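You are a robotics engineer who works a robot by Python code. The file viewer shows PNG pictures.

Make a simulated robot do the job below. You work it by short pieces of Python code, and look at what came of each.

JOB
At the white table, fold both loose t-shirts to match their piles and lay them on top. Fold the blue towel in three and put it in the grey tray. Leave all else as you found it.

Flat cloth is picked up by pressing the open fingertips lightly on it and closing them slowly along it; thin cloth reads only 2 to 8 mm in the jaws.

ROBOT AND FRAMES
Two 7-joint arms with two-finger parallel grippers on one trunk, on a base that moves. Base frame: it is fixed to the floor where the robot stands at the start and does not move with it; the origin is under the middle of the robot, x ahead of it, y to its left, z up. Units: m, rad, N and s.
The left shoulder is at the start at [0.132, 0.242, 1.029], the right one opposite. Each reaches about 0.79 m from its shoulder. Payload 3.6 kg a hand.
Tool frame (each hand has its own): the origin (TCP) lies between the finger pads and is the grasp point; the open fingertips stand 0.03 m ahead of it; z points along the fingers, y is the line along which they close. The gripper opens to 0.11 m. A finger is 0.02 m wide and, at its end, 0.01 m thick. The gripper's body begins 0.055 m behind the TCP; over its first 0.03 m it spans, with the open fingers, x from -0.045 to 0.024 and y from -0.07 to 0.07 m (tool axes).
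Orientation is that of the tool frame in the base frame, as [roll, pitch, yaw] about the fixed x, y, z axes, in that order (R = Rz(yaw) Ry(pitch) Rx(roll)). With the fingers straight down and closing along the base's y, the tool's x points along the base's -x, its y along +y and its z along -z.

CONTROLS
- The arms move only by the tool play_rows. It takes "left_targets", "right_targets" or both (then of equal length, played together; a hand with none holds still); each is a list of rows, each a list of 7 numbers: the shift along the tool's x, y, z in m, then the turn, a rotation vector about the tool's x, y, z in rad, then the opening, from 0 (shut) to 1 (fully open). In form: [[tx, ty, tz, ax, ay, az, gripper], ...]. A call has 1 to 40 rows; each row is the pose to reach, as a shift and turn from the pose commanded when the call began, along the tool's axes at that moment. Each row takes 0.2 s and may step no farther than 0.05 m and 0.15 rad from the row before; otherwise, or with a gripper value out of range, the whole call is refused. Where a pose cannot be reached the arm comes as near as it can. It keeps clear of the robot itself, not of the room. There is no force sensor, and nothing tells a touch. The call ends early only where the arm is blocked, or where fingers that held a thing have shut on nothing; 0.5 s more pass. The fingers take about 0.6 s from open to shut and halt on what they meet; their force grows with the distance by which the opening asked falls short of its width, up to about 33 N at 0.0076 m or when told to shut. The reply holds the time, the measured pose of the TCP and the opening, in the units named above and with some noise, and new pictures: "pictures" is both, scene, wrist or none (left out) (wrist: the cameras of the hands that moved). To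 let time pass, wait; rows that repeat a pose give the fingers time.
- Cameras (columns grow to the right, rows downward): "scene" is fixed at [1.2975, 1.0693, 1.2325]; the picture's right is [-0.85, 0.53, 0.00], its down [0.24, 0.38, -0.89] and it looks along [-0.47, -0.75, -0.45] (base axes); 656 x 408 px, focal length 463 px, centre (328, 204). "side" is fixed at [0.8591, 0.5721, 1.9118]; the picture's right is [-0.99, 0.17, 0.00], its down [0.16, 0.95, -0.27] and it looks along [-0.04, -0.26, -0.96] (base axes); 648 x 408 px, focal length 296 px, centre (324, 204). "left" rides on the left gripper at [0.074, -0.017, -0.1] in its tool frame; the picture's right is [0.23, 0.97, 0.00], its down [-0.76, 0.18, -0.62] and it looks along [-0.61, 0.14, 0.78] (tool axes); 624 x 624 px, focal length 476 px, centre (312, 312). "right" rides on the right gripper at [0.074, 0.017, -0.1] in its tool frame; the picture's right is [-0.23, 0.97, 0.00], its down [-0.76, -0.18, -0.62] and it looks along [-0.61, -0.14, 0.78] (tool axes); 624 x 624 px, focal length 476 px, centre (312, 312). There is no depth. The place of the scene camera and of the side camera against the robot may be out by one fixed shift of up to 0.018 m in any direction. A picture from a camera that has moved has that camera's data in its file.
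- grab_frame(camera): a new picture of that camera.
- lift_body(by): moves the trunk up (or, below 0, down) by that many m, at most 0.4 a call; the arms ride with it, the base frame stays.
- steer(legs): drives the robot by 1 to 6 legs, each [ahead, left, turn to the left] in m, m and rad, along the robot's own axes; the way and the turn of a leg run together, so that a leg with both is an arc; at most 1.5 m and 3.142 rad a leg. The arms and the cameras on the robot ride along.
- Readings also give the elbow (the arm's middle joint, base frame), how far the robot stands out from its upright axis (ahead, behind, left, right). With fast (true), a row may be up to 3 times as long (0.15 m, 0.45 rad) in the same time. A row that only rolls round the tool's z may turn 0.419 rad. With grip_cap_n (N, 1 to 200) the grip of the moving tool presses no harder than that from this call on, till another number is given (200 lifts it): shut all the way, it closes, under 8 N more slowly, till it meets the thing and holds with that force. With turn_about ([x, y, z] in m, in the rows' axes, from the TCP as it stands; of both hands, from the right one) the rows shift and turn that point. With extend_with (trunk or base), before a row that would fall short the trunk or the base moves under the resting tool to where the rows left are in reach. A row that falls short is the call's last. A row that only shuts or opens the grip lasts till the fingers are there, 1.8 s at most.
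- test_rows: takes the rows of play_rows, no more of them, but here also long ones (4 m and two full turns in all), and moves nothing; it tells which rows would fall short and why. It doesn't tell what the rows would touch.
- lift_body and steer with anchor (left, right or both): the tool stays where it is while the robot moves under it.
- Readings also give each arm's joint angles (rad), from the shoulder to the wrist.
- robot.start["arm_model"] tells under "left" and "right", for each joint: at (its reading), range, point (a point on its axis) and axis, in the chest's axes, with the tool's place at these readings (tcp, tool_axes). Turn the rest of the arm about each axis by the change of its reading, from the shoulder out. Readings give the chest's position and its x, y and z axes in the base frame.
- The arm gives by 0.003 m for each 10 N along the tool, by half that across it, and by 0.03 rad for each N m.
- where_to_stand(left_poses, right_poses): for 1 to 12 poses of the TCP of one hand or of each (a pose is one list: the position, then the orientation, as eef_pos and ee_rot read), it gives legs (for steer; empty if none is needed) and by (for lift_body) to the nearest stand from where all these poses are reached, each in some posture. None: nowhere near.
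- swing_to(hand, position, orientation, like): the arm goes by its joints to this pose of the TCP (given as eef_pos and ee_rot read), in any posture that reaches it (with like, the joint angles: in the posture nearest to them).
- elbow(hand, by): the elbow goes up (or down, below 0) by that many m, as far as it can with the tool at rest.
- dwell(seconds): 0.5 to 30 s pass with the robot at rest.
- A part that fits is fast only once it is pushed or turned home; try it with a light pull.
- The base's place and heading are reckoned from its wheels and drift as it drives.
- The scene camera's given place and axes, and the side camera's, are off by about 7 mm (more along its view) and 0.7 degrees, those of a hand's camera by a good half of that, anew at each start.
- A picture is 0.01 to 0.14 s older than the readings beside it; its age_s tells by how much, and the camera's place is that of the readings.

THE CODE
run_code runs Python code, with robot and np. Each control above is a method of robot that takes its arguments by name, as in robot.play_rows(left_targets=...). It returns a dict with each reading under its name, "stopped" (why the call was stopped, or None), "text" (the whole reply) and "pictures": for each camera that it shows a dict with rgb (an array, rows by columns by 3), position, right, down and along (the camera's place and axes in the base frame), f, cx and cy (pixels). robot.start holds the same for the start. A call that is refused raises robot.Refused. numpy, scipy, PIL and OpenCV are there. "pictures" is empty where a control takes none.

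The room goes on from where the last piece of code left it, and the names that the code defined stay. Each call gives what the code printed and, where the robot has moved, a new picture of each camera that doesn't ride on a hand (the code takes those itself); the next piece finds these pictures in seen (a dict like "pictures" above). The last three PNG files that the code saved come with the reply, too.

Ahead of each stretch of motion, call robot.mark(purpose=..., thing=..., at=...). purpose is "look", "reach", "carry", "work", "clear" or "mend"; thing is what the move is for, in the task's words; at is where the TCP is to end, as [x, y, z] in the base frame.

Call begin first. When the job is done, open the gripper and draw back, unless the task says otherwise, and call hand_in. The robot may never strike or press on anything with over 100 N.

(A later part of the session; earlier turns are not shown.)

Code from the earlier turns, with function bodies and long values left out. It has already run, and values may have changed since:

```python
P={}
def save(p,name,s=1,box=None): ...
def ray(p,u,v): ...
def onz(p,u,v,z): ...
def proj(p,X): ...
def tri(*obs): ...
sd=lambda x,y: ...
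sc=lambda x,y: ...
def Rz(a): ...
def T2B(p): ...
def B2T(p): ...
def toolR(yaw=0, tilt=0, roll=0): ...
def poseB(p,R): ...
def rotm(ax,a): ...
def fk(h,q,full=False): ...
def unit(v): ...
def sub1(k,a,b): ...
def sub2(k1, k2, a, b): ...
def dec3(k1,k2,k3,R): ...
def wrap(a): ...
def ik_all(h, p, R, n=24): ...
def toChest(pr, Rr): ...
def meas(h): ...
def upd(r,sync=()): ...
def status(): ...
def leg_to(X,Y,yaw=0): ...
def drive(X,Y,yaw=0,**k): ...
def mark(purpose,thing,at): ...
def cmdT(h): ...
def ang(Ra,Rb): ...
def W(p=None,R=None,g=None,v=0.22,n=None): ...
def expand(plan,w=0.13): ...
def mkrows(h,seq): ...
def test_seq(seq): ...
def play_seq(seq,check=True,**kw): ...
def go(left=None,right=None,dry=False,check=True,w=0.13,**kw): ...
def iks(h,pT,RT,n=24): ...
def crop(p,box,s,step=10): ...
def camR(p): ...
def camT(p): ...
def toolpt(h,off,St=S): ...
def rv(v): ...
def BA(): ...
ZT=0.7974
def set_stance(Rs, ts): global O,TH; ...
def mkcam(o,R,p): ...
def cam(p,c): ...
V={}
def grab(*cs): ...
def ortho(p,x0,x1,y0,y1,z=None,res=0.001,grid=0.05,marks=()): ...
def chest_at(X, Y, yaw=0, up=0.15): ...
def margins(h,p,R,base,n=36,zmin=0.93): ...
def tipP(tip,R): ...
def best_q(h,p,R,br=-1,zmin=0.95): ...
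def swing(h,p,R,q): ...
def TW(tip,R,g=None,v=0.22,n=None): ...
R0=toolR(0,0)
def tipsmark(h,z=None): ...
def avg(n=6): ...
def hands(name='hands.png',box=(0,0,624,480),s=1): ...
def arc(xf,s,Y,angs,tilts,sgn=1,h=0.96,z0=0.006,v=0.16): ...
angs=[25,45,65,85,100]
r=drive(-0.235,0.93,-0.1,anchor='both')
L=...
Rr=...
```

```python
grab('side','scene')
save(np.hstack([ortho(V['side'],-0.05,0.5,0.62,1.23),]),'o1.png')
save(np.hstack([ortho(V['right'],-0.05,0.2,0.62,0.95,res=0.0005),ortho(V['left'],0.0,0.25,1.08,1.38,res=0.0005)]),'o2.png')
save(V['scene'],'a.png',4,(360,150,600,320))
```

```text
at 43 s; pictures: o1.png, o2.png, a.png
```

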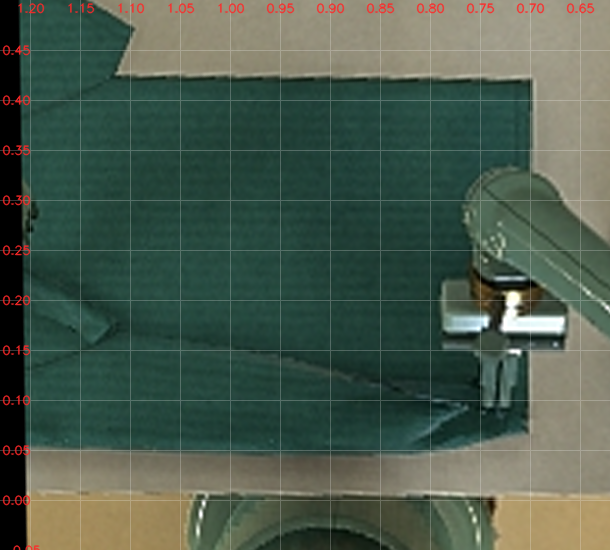

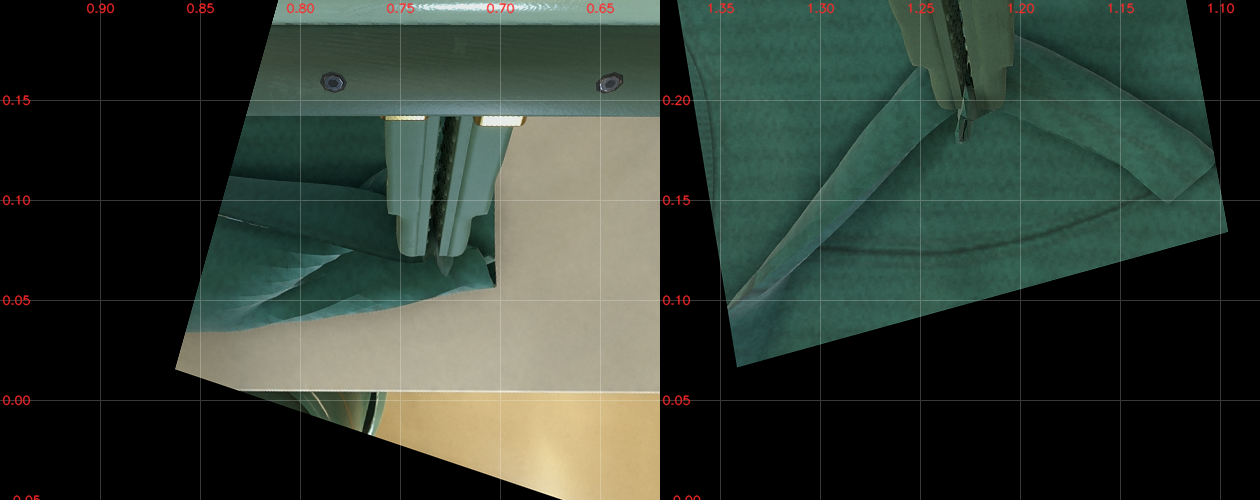

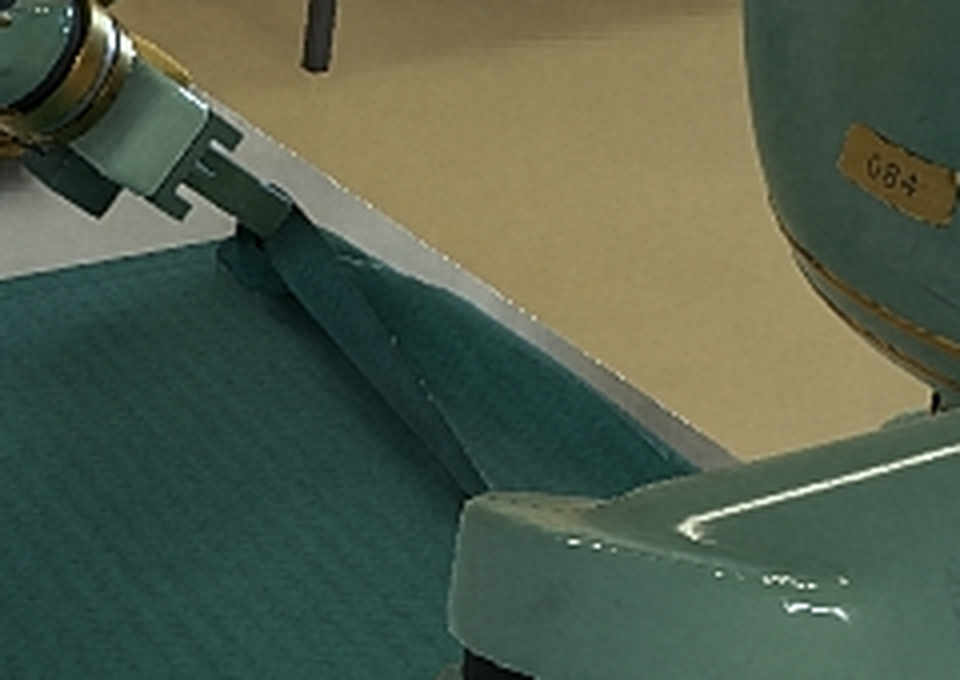

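```python
L=[TW([0.178,1.221,ZT+0.065],toolR(0,-0.7),v=0.1),TW([0.183,1.221,ZT+0.04],toolR(0,-0.7),v=0.1)]
Rr=[TW([0.068,0.736,ZT+0.045],toolR(0,-0.9)),TW([0.070,0.734,ZT+0.033],toolR(0,-0.92))]
mark('work','green t-shirt',L[-1]['p'])
go(left=L,right=Rr);status();hands()
grab('side')
save(np.hstack([ortho(V['side'],-0.05,0.5,0.62,1.23),]),'o1.png')
```

```text
left T [0.202  1.2209 0.8602] err [-0.3 -0.1 -0.1] z [-0.64  0.   -0.77] y [0. 1. 0.] gap 0.0034 q [ 1.65  0.83 -2.06  1.39  2.68 -1.97  1.2 ]
right T [0.0941 0.7341 0.8493] err [0.3 0.1 0.7] z [-0.79  0.   -0.61] y [ 0.  1. -0.] gap 0.0036 q [ 1.38  0.49 -1.77  1.46  2.79 -2.22  1.67]
base T [-0.2316  0.9338] -0.109 chest [-0.1824  0.9256  1.1855] pitch 0.15 t 44.2
at 47 s; pictures: scene, side, hands.png, o1.png
```

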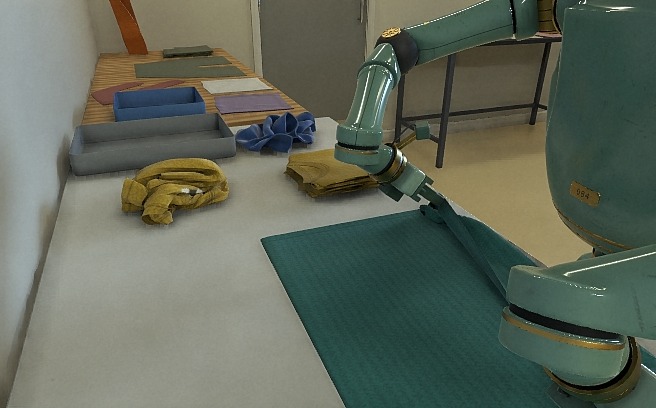

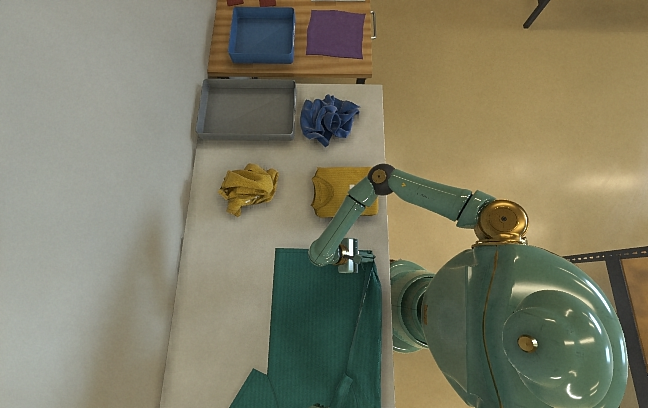

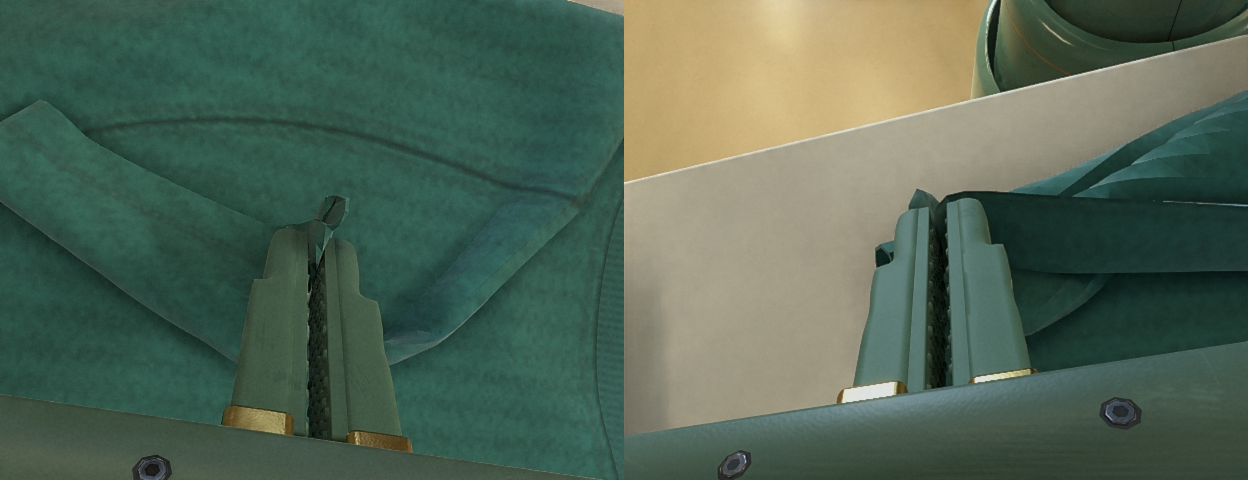

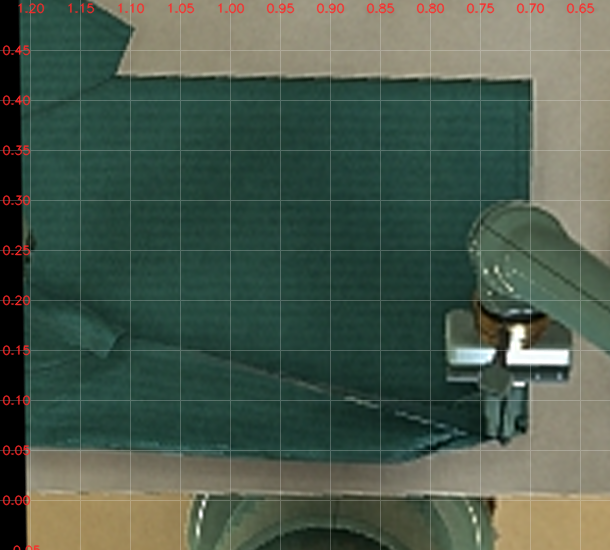

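```python
L=[TW([0.212,1.221,ZT+0.05],toolR(0,-0.7),v=0.1)]
Rr=[TW([0.104,0.734,ZT+0.036],toolR(0,-0.9))]
mark('work','green t-shirt',L[-1]['p'])
go(left=L,right=Rr)
L=[TW([0.225,1.221,ZT+0.047],toolR(0,-0.68),0.4,n=3),TW([0.28,1.221,ZT+0.07],toolR(0,-0.35),0.41),TW([0.30,1.221,ZT+0.2],toolR(0,0.1),0.41)]
Rr=[TW([0.116,0.728,ZT+0.036],toolR(0,-0.85),0.4,n=3),TW([0.18,0.728,ZT+0.06],toolR(0,-0.5),0.41),TW([0.22,0.728,ZT+0.18],toolR(0,0.0),0.41)]
mark('clear','green t-shirt',L[-1]['p'])
go(left=L,right=Rr);status();hands()
grab('side')
save(np.hstack([ortho(V['side'],-0.05,0.6,0.62,1.23),]),'o1.png')
```

```text
left T [0.2971 1.221  1.0267] err [ 0.1 -0.  -0.6] z [ 0.1  -0.   -0.99] y [ 0.  1. -0.] gap 0.0444 q [ 2.    1.08 -1.83  1.79  2.17 -1.75  1.34]
right T [0.2202 0.7284 1.0077] err [0.3 0.3 0.3] z [-0.  0. -1.] y [-0.  1.  0.] gap 0.0437 q [ 1.66  0.66 -1.45  1.84  2.24 -2.05  1.76]
base T [-0.2317  0.9338] -0.109 chest [-0.1825  0.9257  1.1864] pitch 0.149 t 51.6
at 52 s; pictures: scene, side, hands.png, o1.png
```

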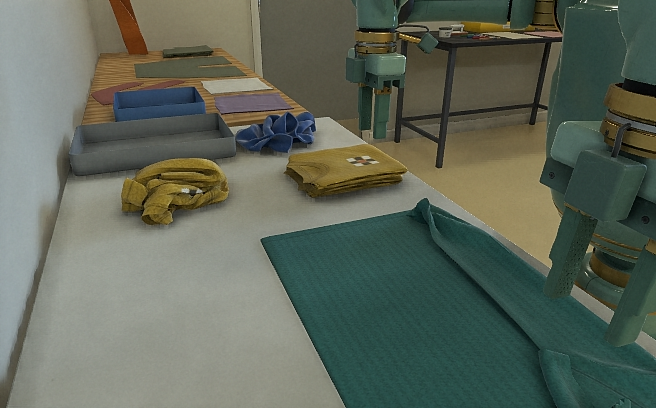

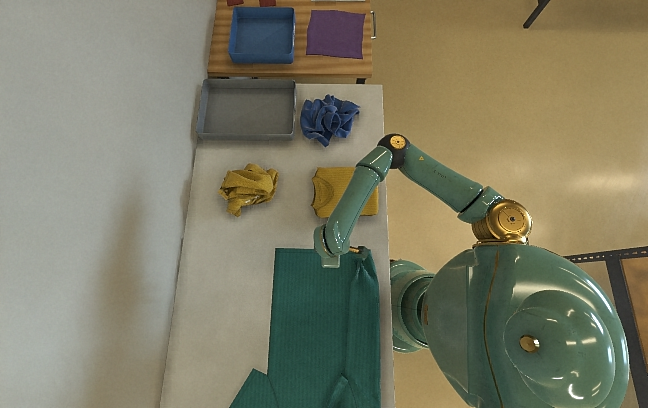

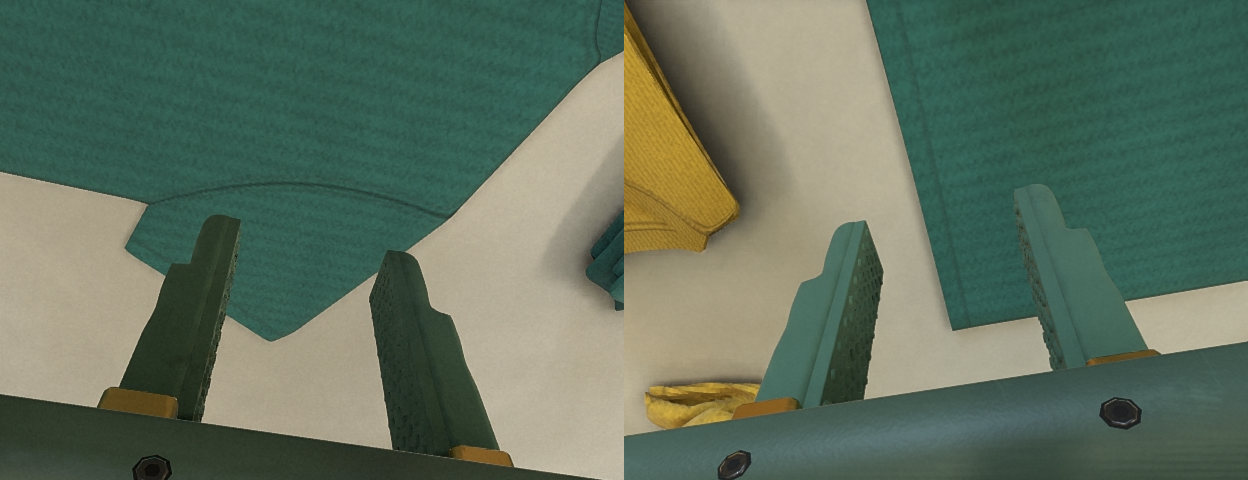

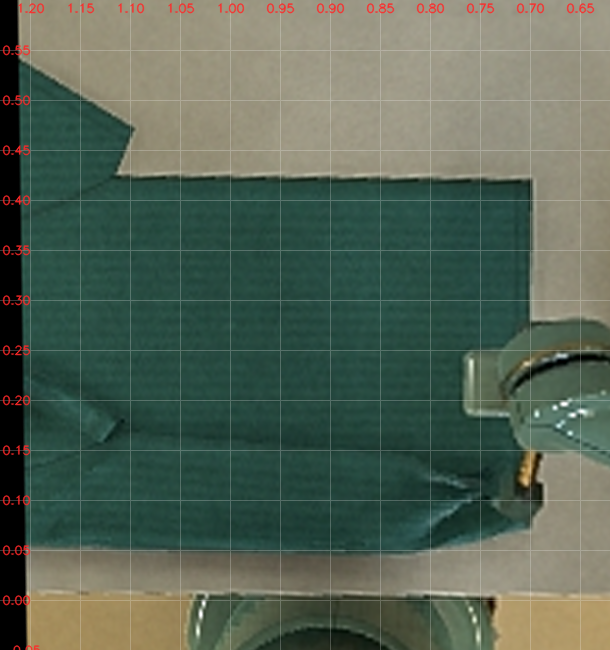

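```python
def stack(c,n=6):
    a=[robot.grab_frame(camera=c)['pictures'][c] for i in range(n)]
    p=dict(a[-1]);p['rgb']=np.mean([x['rgb'].astype(float) for x in a],0).round().astype(np.uint8)
    P[c]=p;V[c]=cam(p,c);print('noise',np.std(a[0]['rgb'].astype(float)-a[1]['rgb']).round(2));return V[c]
def bright(im,g=0.65): return (255*(im/255.)**g).astype(np.uint8)
stack('scene')
save(bright(V['scene']['rgb']),'a.png',5,(376,180,656,408))
```

```text
noise 1.9
at 52 s; pictures: a.png
```

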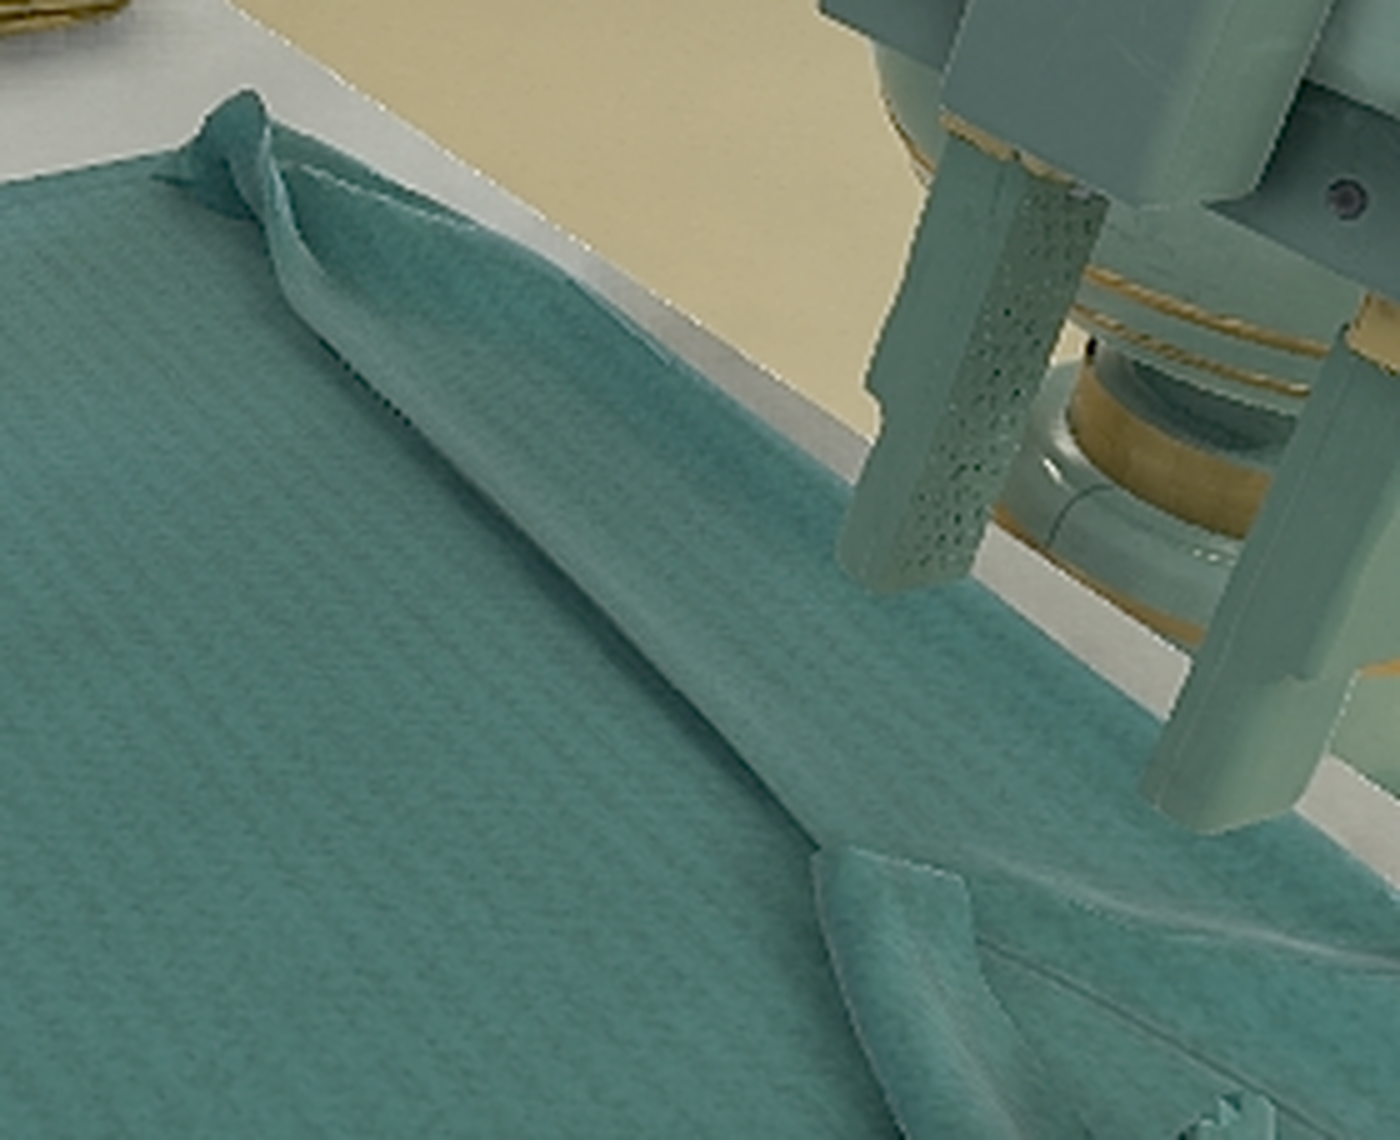

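```python
L=[TW([0.2,1.221,ZT+0.13],toolR(0,-0.45),0.7)]
Rr=[TW([0.10,0.728,ZT+0.11],toolR(0,-0.35),0.7)]
mark('mend','green t-shirt',L[-1]['p'])
go(left=L,right=Rr);status()
stack('left',3);stack('right',3)
save(np.hstack([bright(V[h]['rgb'][:470]) for h in('left','right')]),'hands.png',1.3)
save(np.hstack([bright(ortho(V['left'],0.0,0.33,1.05,1.42,z=ZT+0.01,res=0.0005)),bright(ortho(V['right'],0.0,0.33,0.62,0.9,z=ZT+0.01,res=0.0005))]),'o2.png')
```

```text
left T [0.213  1.2209 0.9539] err [-0.1 -0.1 -0.5] z [-0.43 -0.   -0.9 ] y [ 0.  1. -0.] gap 0.077 q [ 1.92  1.   -2.04  1.69  2.59 -1.95  1.35]
right T [0.1096 0.728  0.9358] err [-0.6  0.2  0.2] z [-0.34 -0.   -0.94] y [-0.  1. -0.] gap 0.0769 q [ 1.55  0.73 -1.6   2.01  2.37 -2.    1.84]
base T [-0.2316  0.9338] -0.109 chest [-0.1825  0.9256  1.1867] pitch 0.149 t 53.0
noise 3.26
noise 1.65
at 53 s; pictures: scene, side, hands.png, o2.png
```

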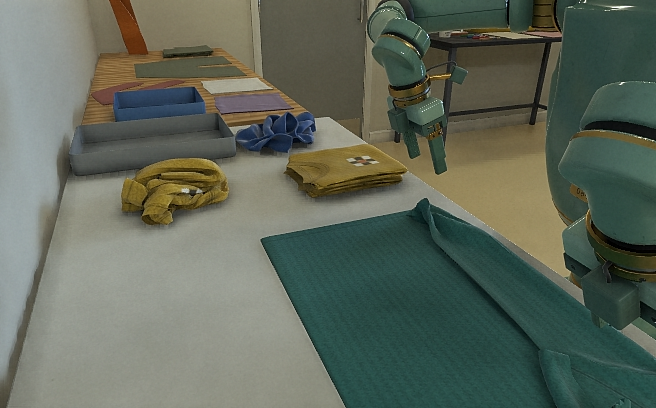

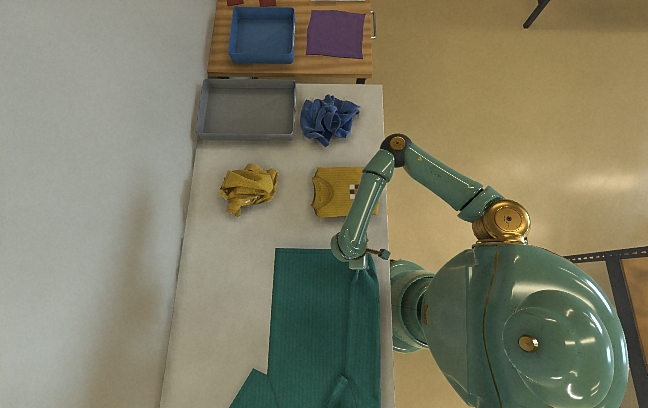

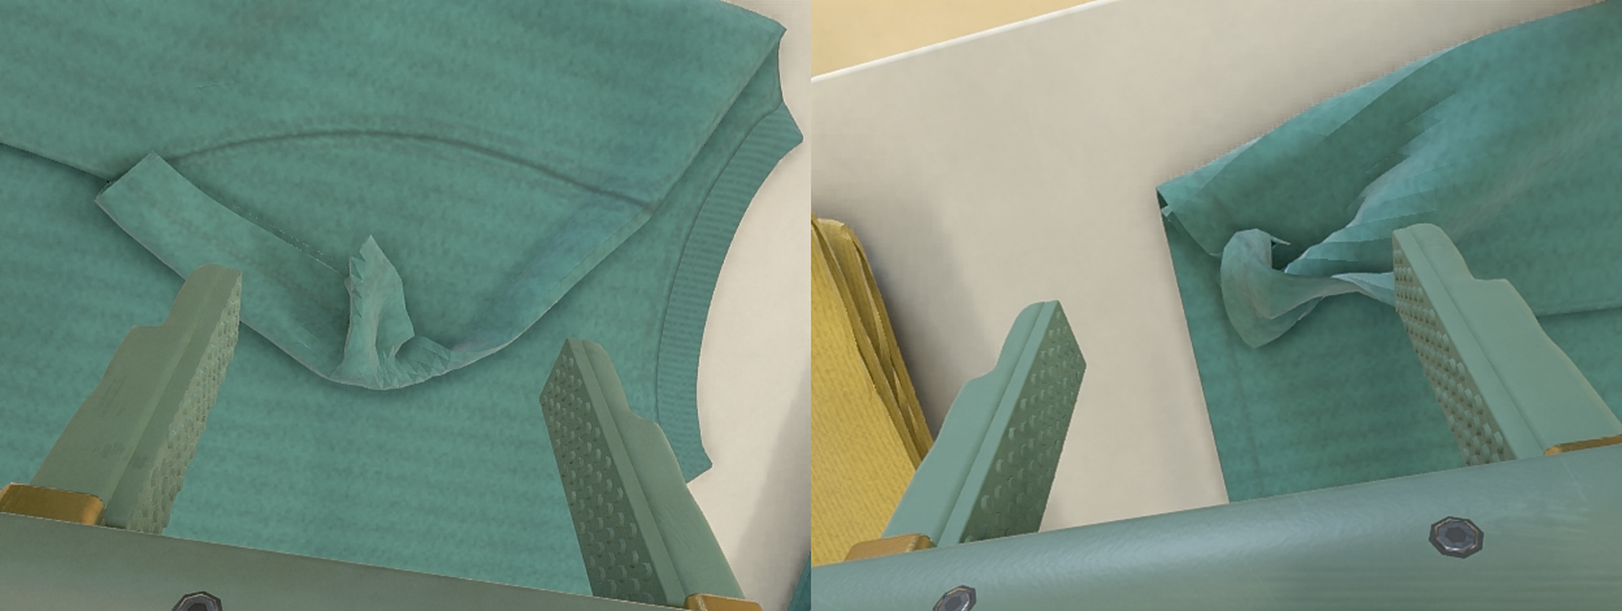

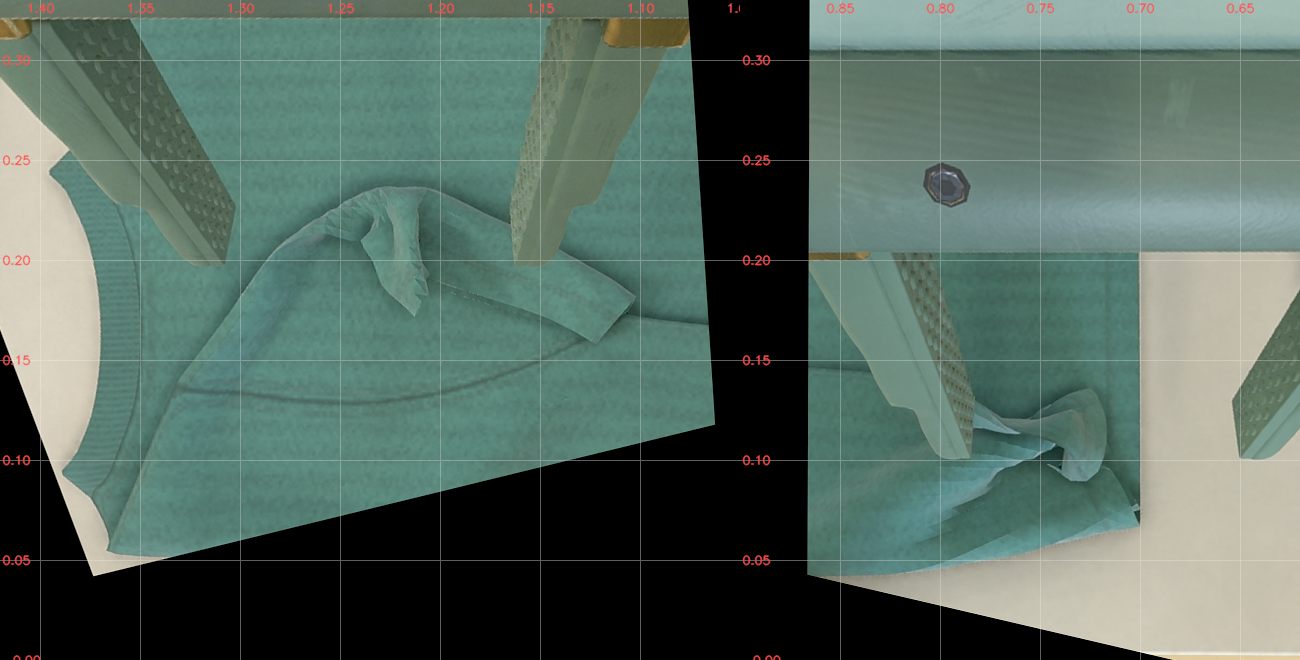

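```python
a=crop(dict(rgb=bright(V['right']['rgb'])),(250,110,470,300),4.5)
stack('scene');b=crop(dict(rgb=bright(V['scene']['rgb'])),(400,188,460,245),15,step=5)
save(np.hstack([a,b[:a.shape[0]]]),'a.png')
def epi(pa,u,v,pb,zs=(0.80,0.81,0.82,0.83,0.84)):
    return [(z,onz(pa,u,v,z)[:2].round(3).tolist(),proj(pb,onz(pa,u,v,z)).round(1).tolist()) for z in zs]
for uv in((425.6,198.2),(407,215.5),(429,207)): print(uv,*epi(V['scene'],*uv,V['right']),sep='\n')
```

```text
noise 1.91
(425.6, 198.2)
(0.8, [0.053, 0.66], [186.7, 132.8])
(0.81, [0.066, 0.678], [220.7, 150.8])
(0.82, [0.078, 0.696], [257.1, 170.2])
(0.83, [0.091, 0.713], [296.2, 191.0])
(0.84, [0.103, 0.731], [338.2, 213.3])
(407, 215.5)
(0.8, [0.131, 0.714], [319.9, 258.8])
(0.81, [0.141, 0.731], [352.9, 276.8])
(0.82, [0.152, 0.747], [388.2, 296.1])
(0.83, [0.163, 0.763], [426.0, 316.8])
(0.84, [0.174, 0.78], [466.6, 339.0])
(429, 207)
(0.8, [0.07, 0.699], [265.8, 150.0])
(0.81, [0.082, 0.715], [300.6, 168.3])
(0.82, [0.094, 0.732], [337.8, 187.8])
(0.83, [0.106, 0.749], [377.7, 208.8])
(0.84, [0.118, 0.765], [420.7, 231.4])
at 53 s; pictures: a.png
```

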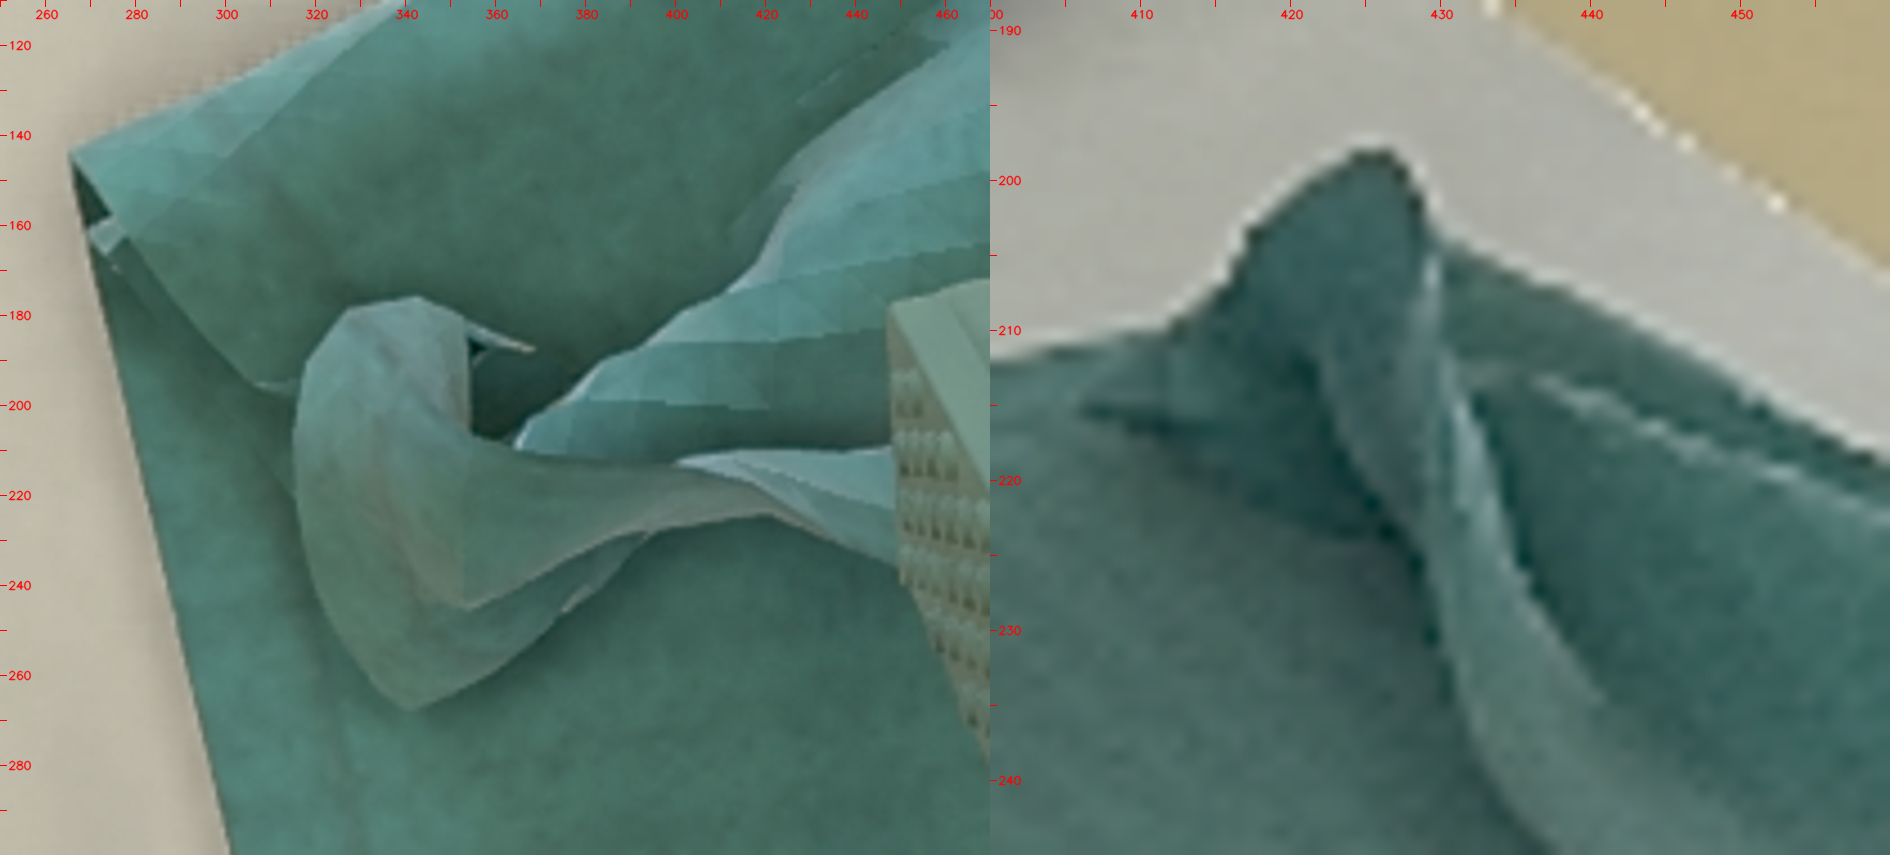

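```python
Rb=toolR(0,-0.2)
L=[TW([0.15,1.187,ZT+0.04],Rb,0.52),TW([0.152,1.187,ZT+0.015],Rb,v=0.08),TW([0.285,1.187,ZT+0.015],Rb,v=0.08),TW([0.30,1.195,ZT+0.04],Rb),TW([0.27,1.22,ZT+0.12],toolR(0,-0.3),0.7)]
Rr=[TW([0.07,0.738,ZT+0.05],Rb,0.15),TW([0.074,0.738,ZT+0.016],Rb,v=0.08),TW([0.185,0.734,ZT+0.012],Rb,v=0.08),TW([0.20,0.734,ZT+0.04],Rb),TW([0.2,0.73,ZT+0.12],toolR(0,-0.5),0.7)]
mark('mend','green t-shirt',L[2]['p'])
go(left=L,right=Rr);status()
def look(x0=0.0,x1=0.36,yl=(1.05,1.42),yr=(0.62,0.92),z=ZT+0.01):
    grab('left','right')
    save(np.hstack([bright(V[h]['rgb'][:470]) for h in('left','right')]),'hands.png',1.2)
    save(np.hstack([bright(ortho(V['left'],x0,x1,*yl,z=z,res=0.0006)),bright(ortho(V['right'],x0,x1,*yr,z=z,res=0.0006))]),'o2.png')
look()
```

```text
left T [0.2792 1.2199 0.9462] err [ 0.3 -0.2  0.1] z [-0.29  0.   -0.96] y [0. 1. 0.] gap 0.0769 q [ 1.86  0.9  -1.96  1.5   2.45 -1.87  1.23]
right T [0.2139 0.7299 0.9438] err [-0.5 -0.   0.1] z [-0.48  0.   -0.88] y [0. 1. 0.] gap 0.0775 q [ 1.62  0.47 -1.64  1.38  2.66 -2.22  1.63]
base T [-0.2317  0.9339] -0.109 chest [-0.1825  0.9256  1.1857] pitch 0.149 t 57.3
at 57 s; pictures: scene, side, hands.png, o2.png
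```

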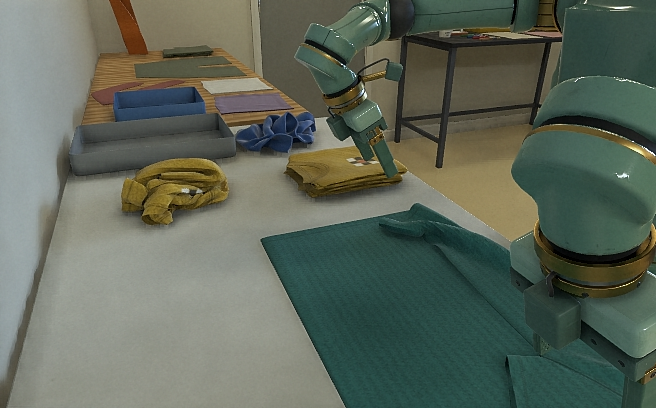

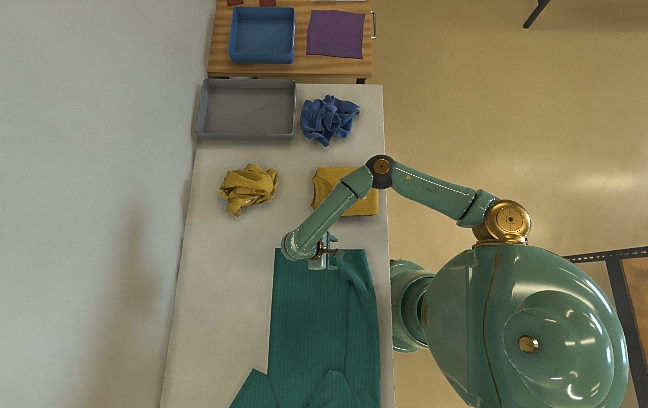

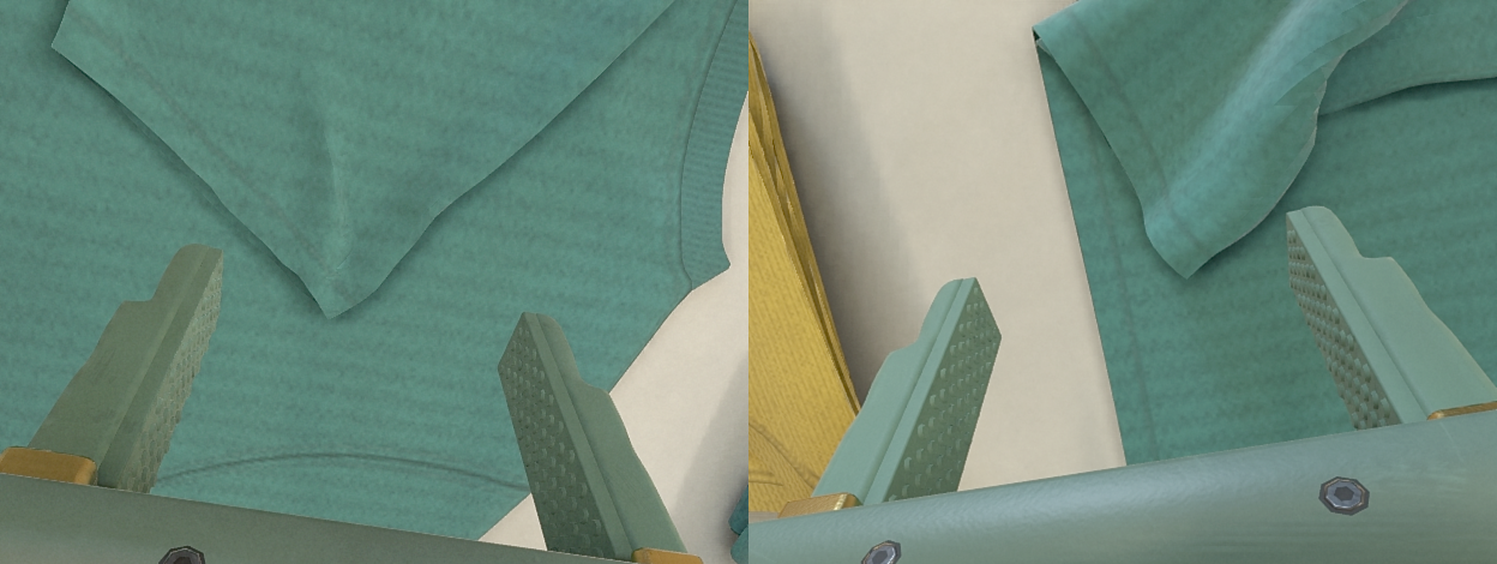

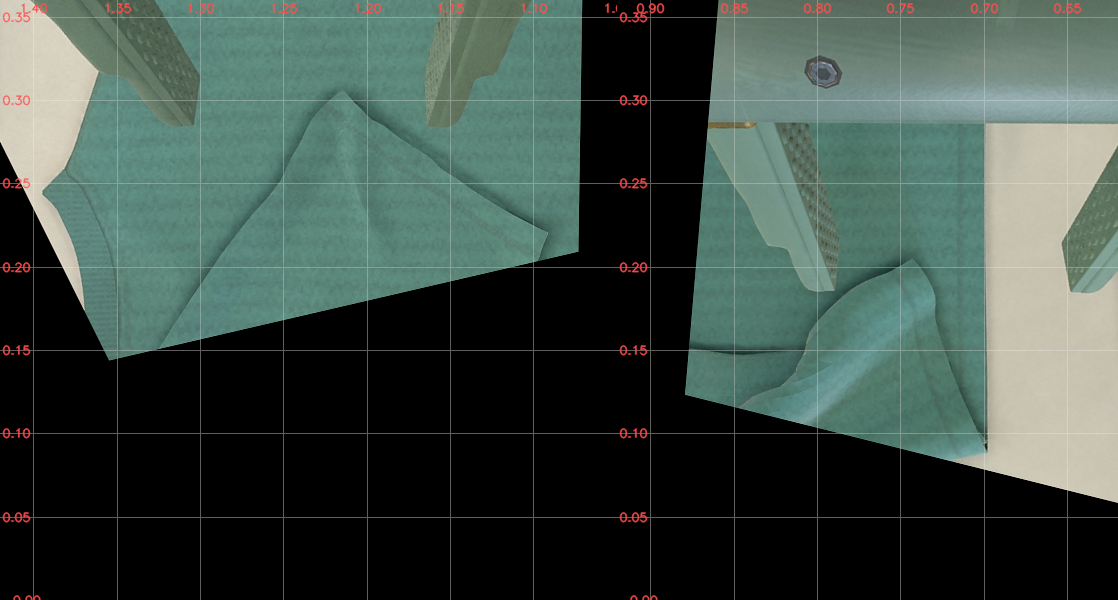

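```python
Rf=toolR(0,0.58)
L=[TW([0.40,1.222,ZT+0.10],toolR(0,0.2),0.41),TW([0.50,1.222,ZT+0.06],Rf)]
Rr=[TW([0.182,0.757,ZT+0.04],R0,0.46),TW([0.182,0.757,ZT+0.006],R0,v=0.07)]
mark('mend','green t-shirt',Rr[-1]['p'])
go(left=L,right=Rr);status()
go(right=[W(g=0,n=5),W(n=1),TW([0.14,0.750,ZT+0.065],R0,v=0.12)]);status()
look(0.0,0.7,(1.1,1.35),(0.62,0.92))
```

```text
left T [0.4827 1.2216 0.8828] err [-0.9 -0.2  0.3] z [ 0.54  0.   -0.84] y [0. 1. 0.] gap 0.0451 q [ 1.55  0.73 -1.77  1.11  1.44 -0.88  0.94]
right T [0.1815 0.7569 0.8338] err [-0.5 -0.   0.4] z [-0.  0. -1.] y [-0.  1.  0.] gap 0.0506 q [ 1.27  0.6  -1.53  1.84  1.7  -1.76  1.7 ]
base T [-0.2316  0.9338] -0.109 chest [-0.183   0.9256  1.1867] pitch 0.148 t 59.3
left T [0.4828 1.2214 0.8819] err [-0.8 -0.4 -0.6] z [ 0.55 -0.   -0.84] y [ 0.  1. -0.] gap 0.0451 q [ 1.55  0.73 -1.77  1.12  1.43 -0.88  0.95]
right T [0.1396 0.7496 0.8921] err [-0.4 -0.3 -0.3] z [ 0.  0. -1.] y [0.01 1.   0.  ] gap 0.0043 q [ 1.4   0.7  -1.55  2.1   1.84 -1.85  1.89]
base T [-0.2316  0.9338] -0.109 chest [-0.1826  0.9256  1.1866] pitch 0.149 t 72.0
at 72 s; pictures: scene, side, hands.png, o2.png
```

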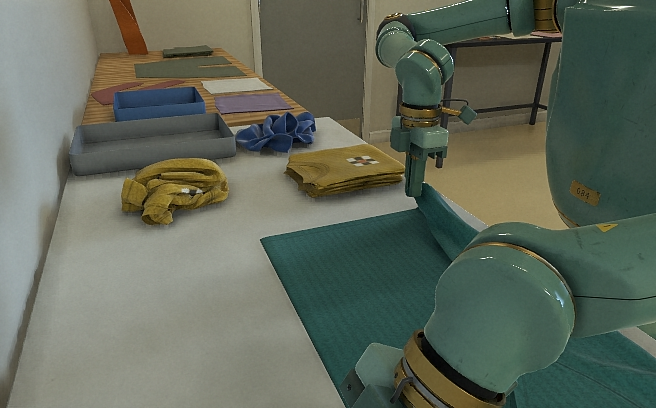

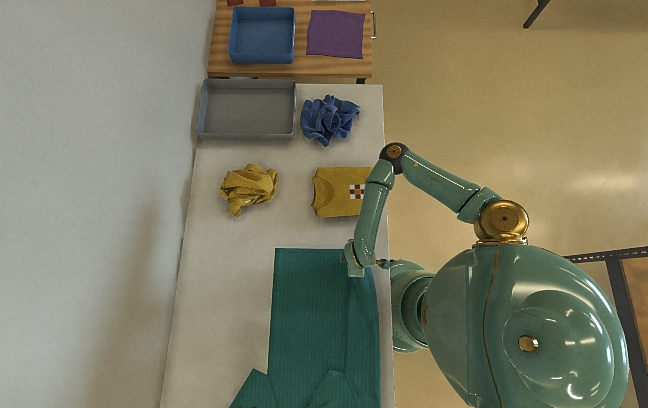

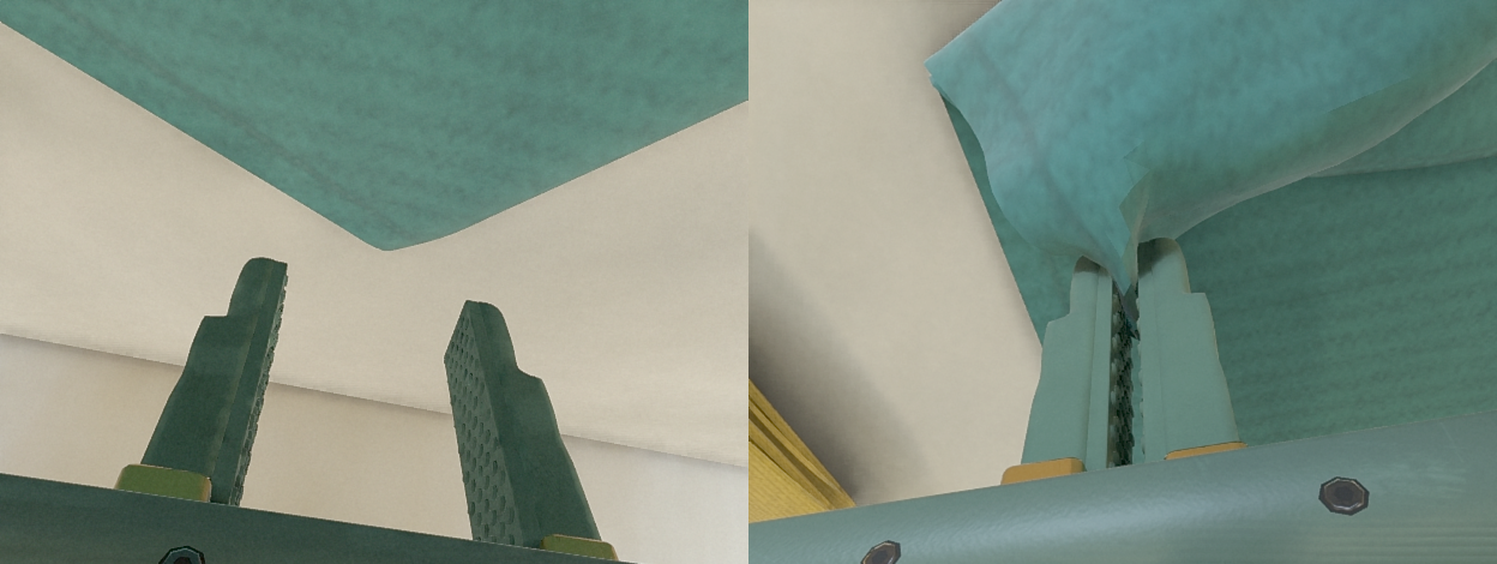

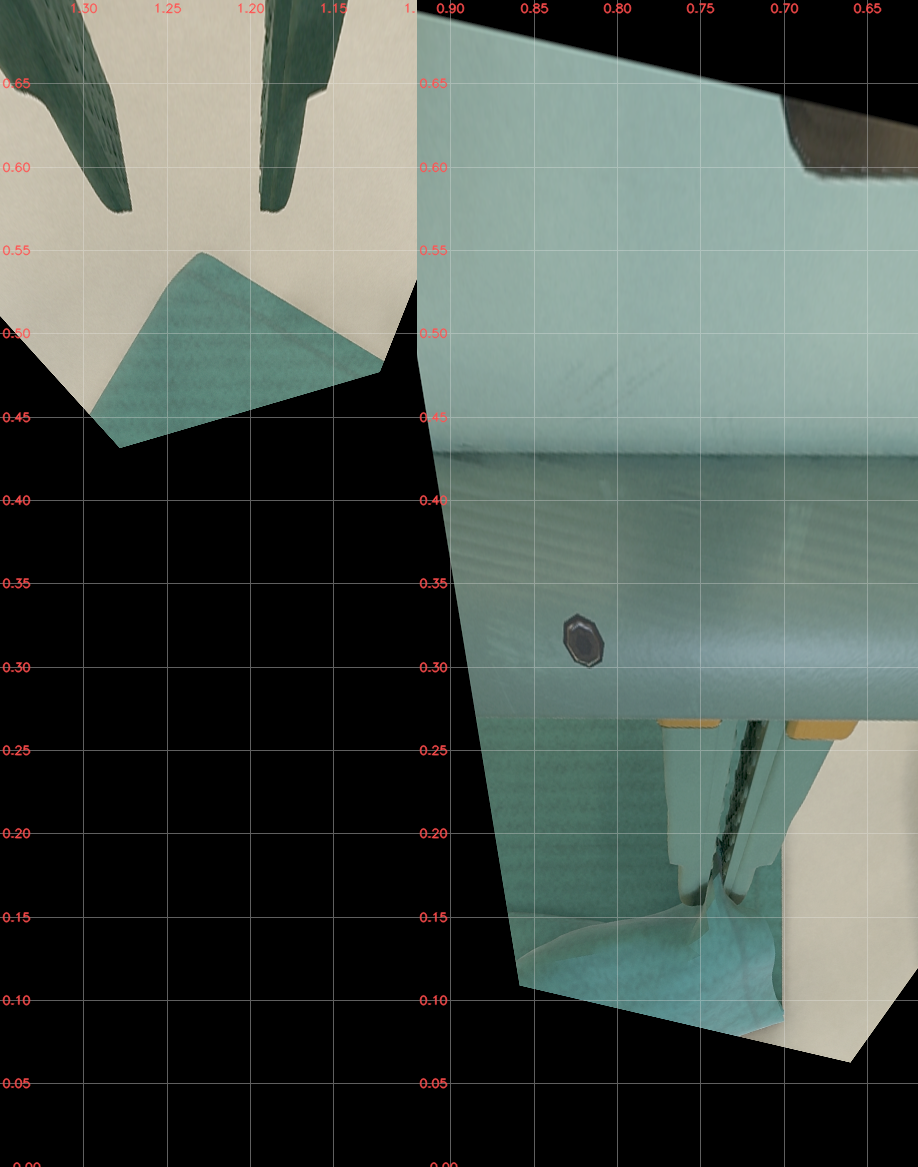

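```python
Rr=[TW([0.09,0.742,ZT+0.105],R0,v=0.12),TW([0.058,0.738,ZT+0.09],R0,v=0.1),TW([0.056,0.736,ZT+0.07],R0,v=0.1)]
mark('mend','green t-shirt',Rr[-1]['p'])
go(right=Rr);status()
def look1(h,x0,x1,y0,y1,z=ZT+0.01,res=0.0006):
    grab(h);a=bright(V[h]['rgb'][:470]);b=bright(ortho(V[h],x0,x1,y0,y1,z=z,res=res))
    H=max(a.shape[0],b.shape[0]);pad=lambda m:np.pad(m,((0,H-m.shape[0]),(0,0),(0,0)))
    save(np.hstack([pad(a),pad(b)]),'h_%s.png'%h)
look1('right',-0.02,0.26,0.64,0.92)
```

```text
left T [0.4827 1.2214 0.8821] err [-0.9 -0.4 -0.4] z [ 0.55 -0.   -0.84] y [ 0.  1. -0.] gap 0.0451 q [ 1.55  0.73 -1.77  1.12  1.43 -0.88  0.95]
right T [0.0562 0.7358 0.8972] err [ 0.1 -0.2 -0.2] z [-0.  0. -1.] y [0. 1. 0.] gap 0.0044 q [ 1.38  0.83 -1.61  2.42  1.8  -1.88  2.1 ]
base T [-0.2316  0.9338] -0.109 chest [-0.1826  0.9255  1.1863] pitch 0.149 t 73.9
at 74 s; pictures: scene, side, h_right.png
```

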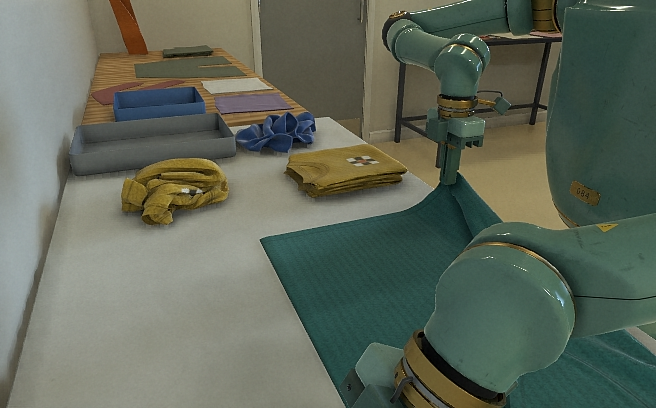

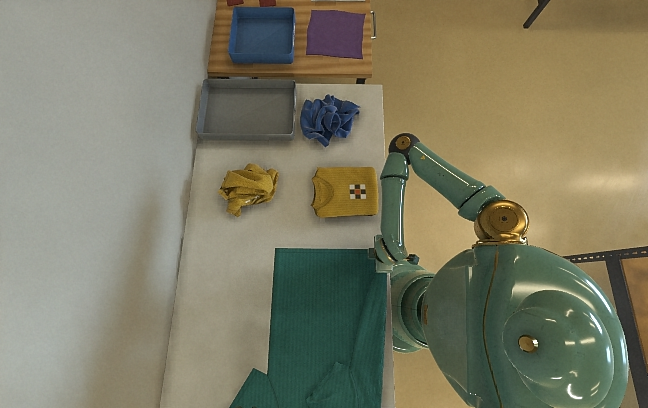

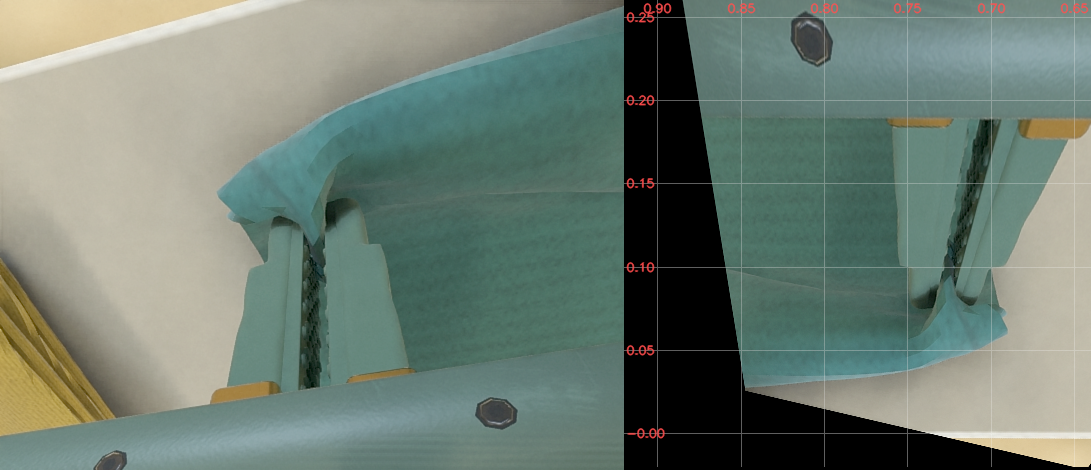

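```python
stack('side',4);stack('scene',4)
save(bright(ortho(V['side'],-0.05,0.5,0.62,1.22,res=0.0007)),'o1.png')
save(bright(V['scene']['rgb']),'a.png',3.5,(356,150,656,408))
```

```text
noise 2.12
noise 1.91
at 74 s; pictures: o1.png, a.png
```

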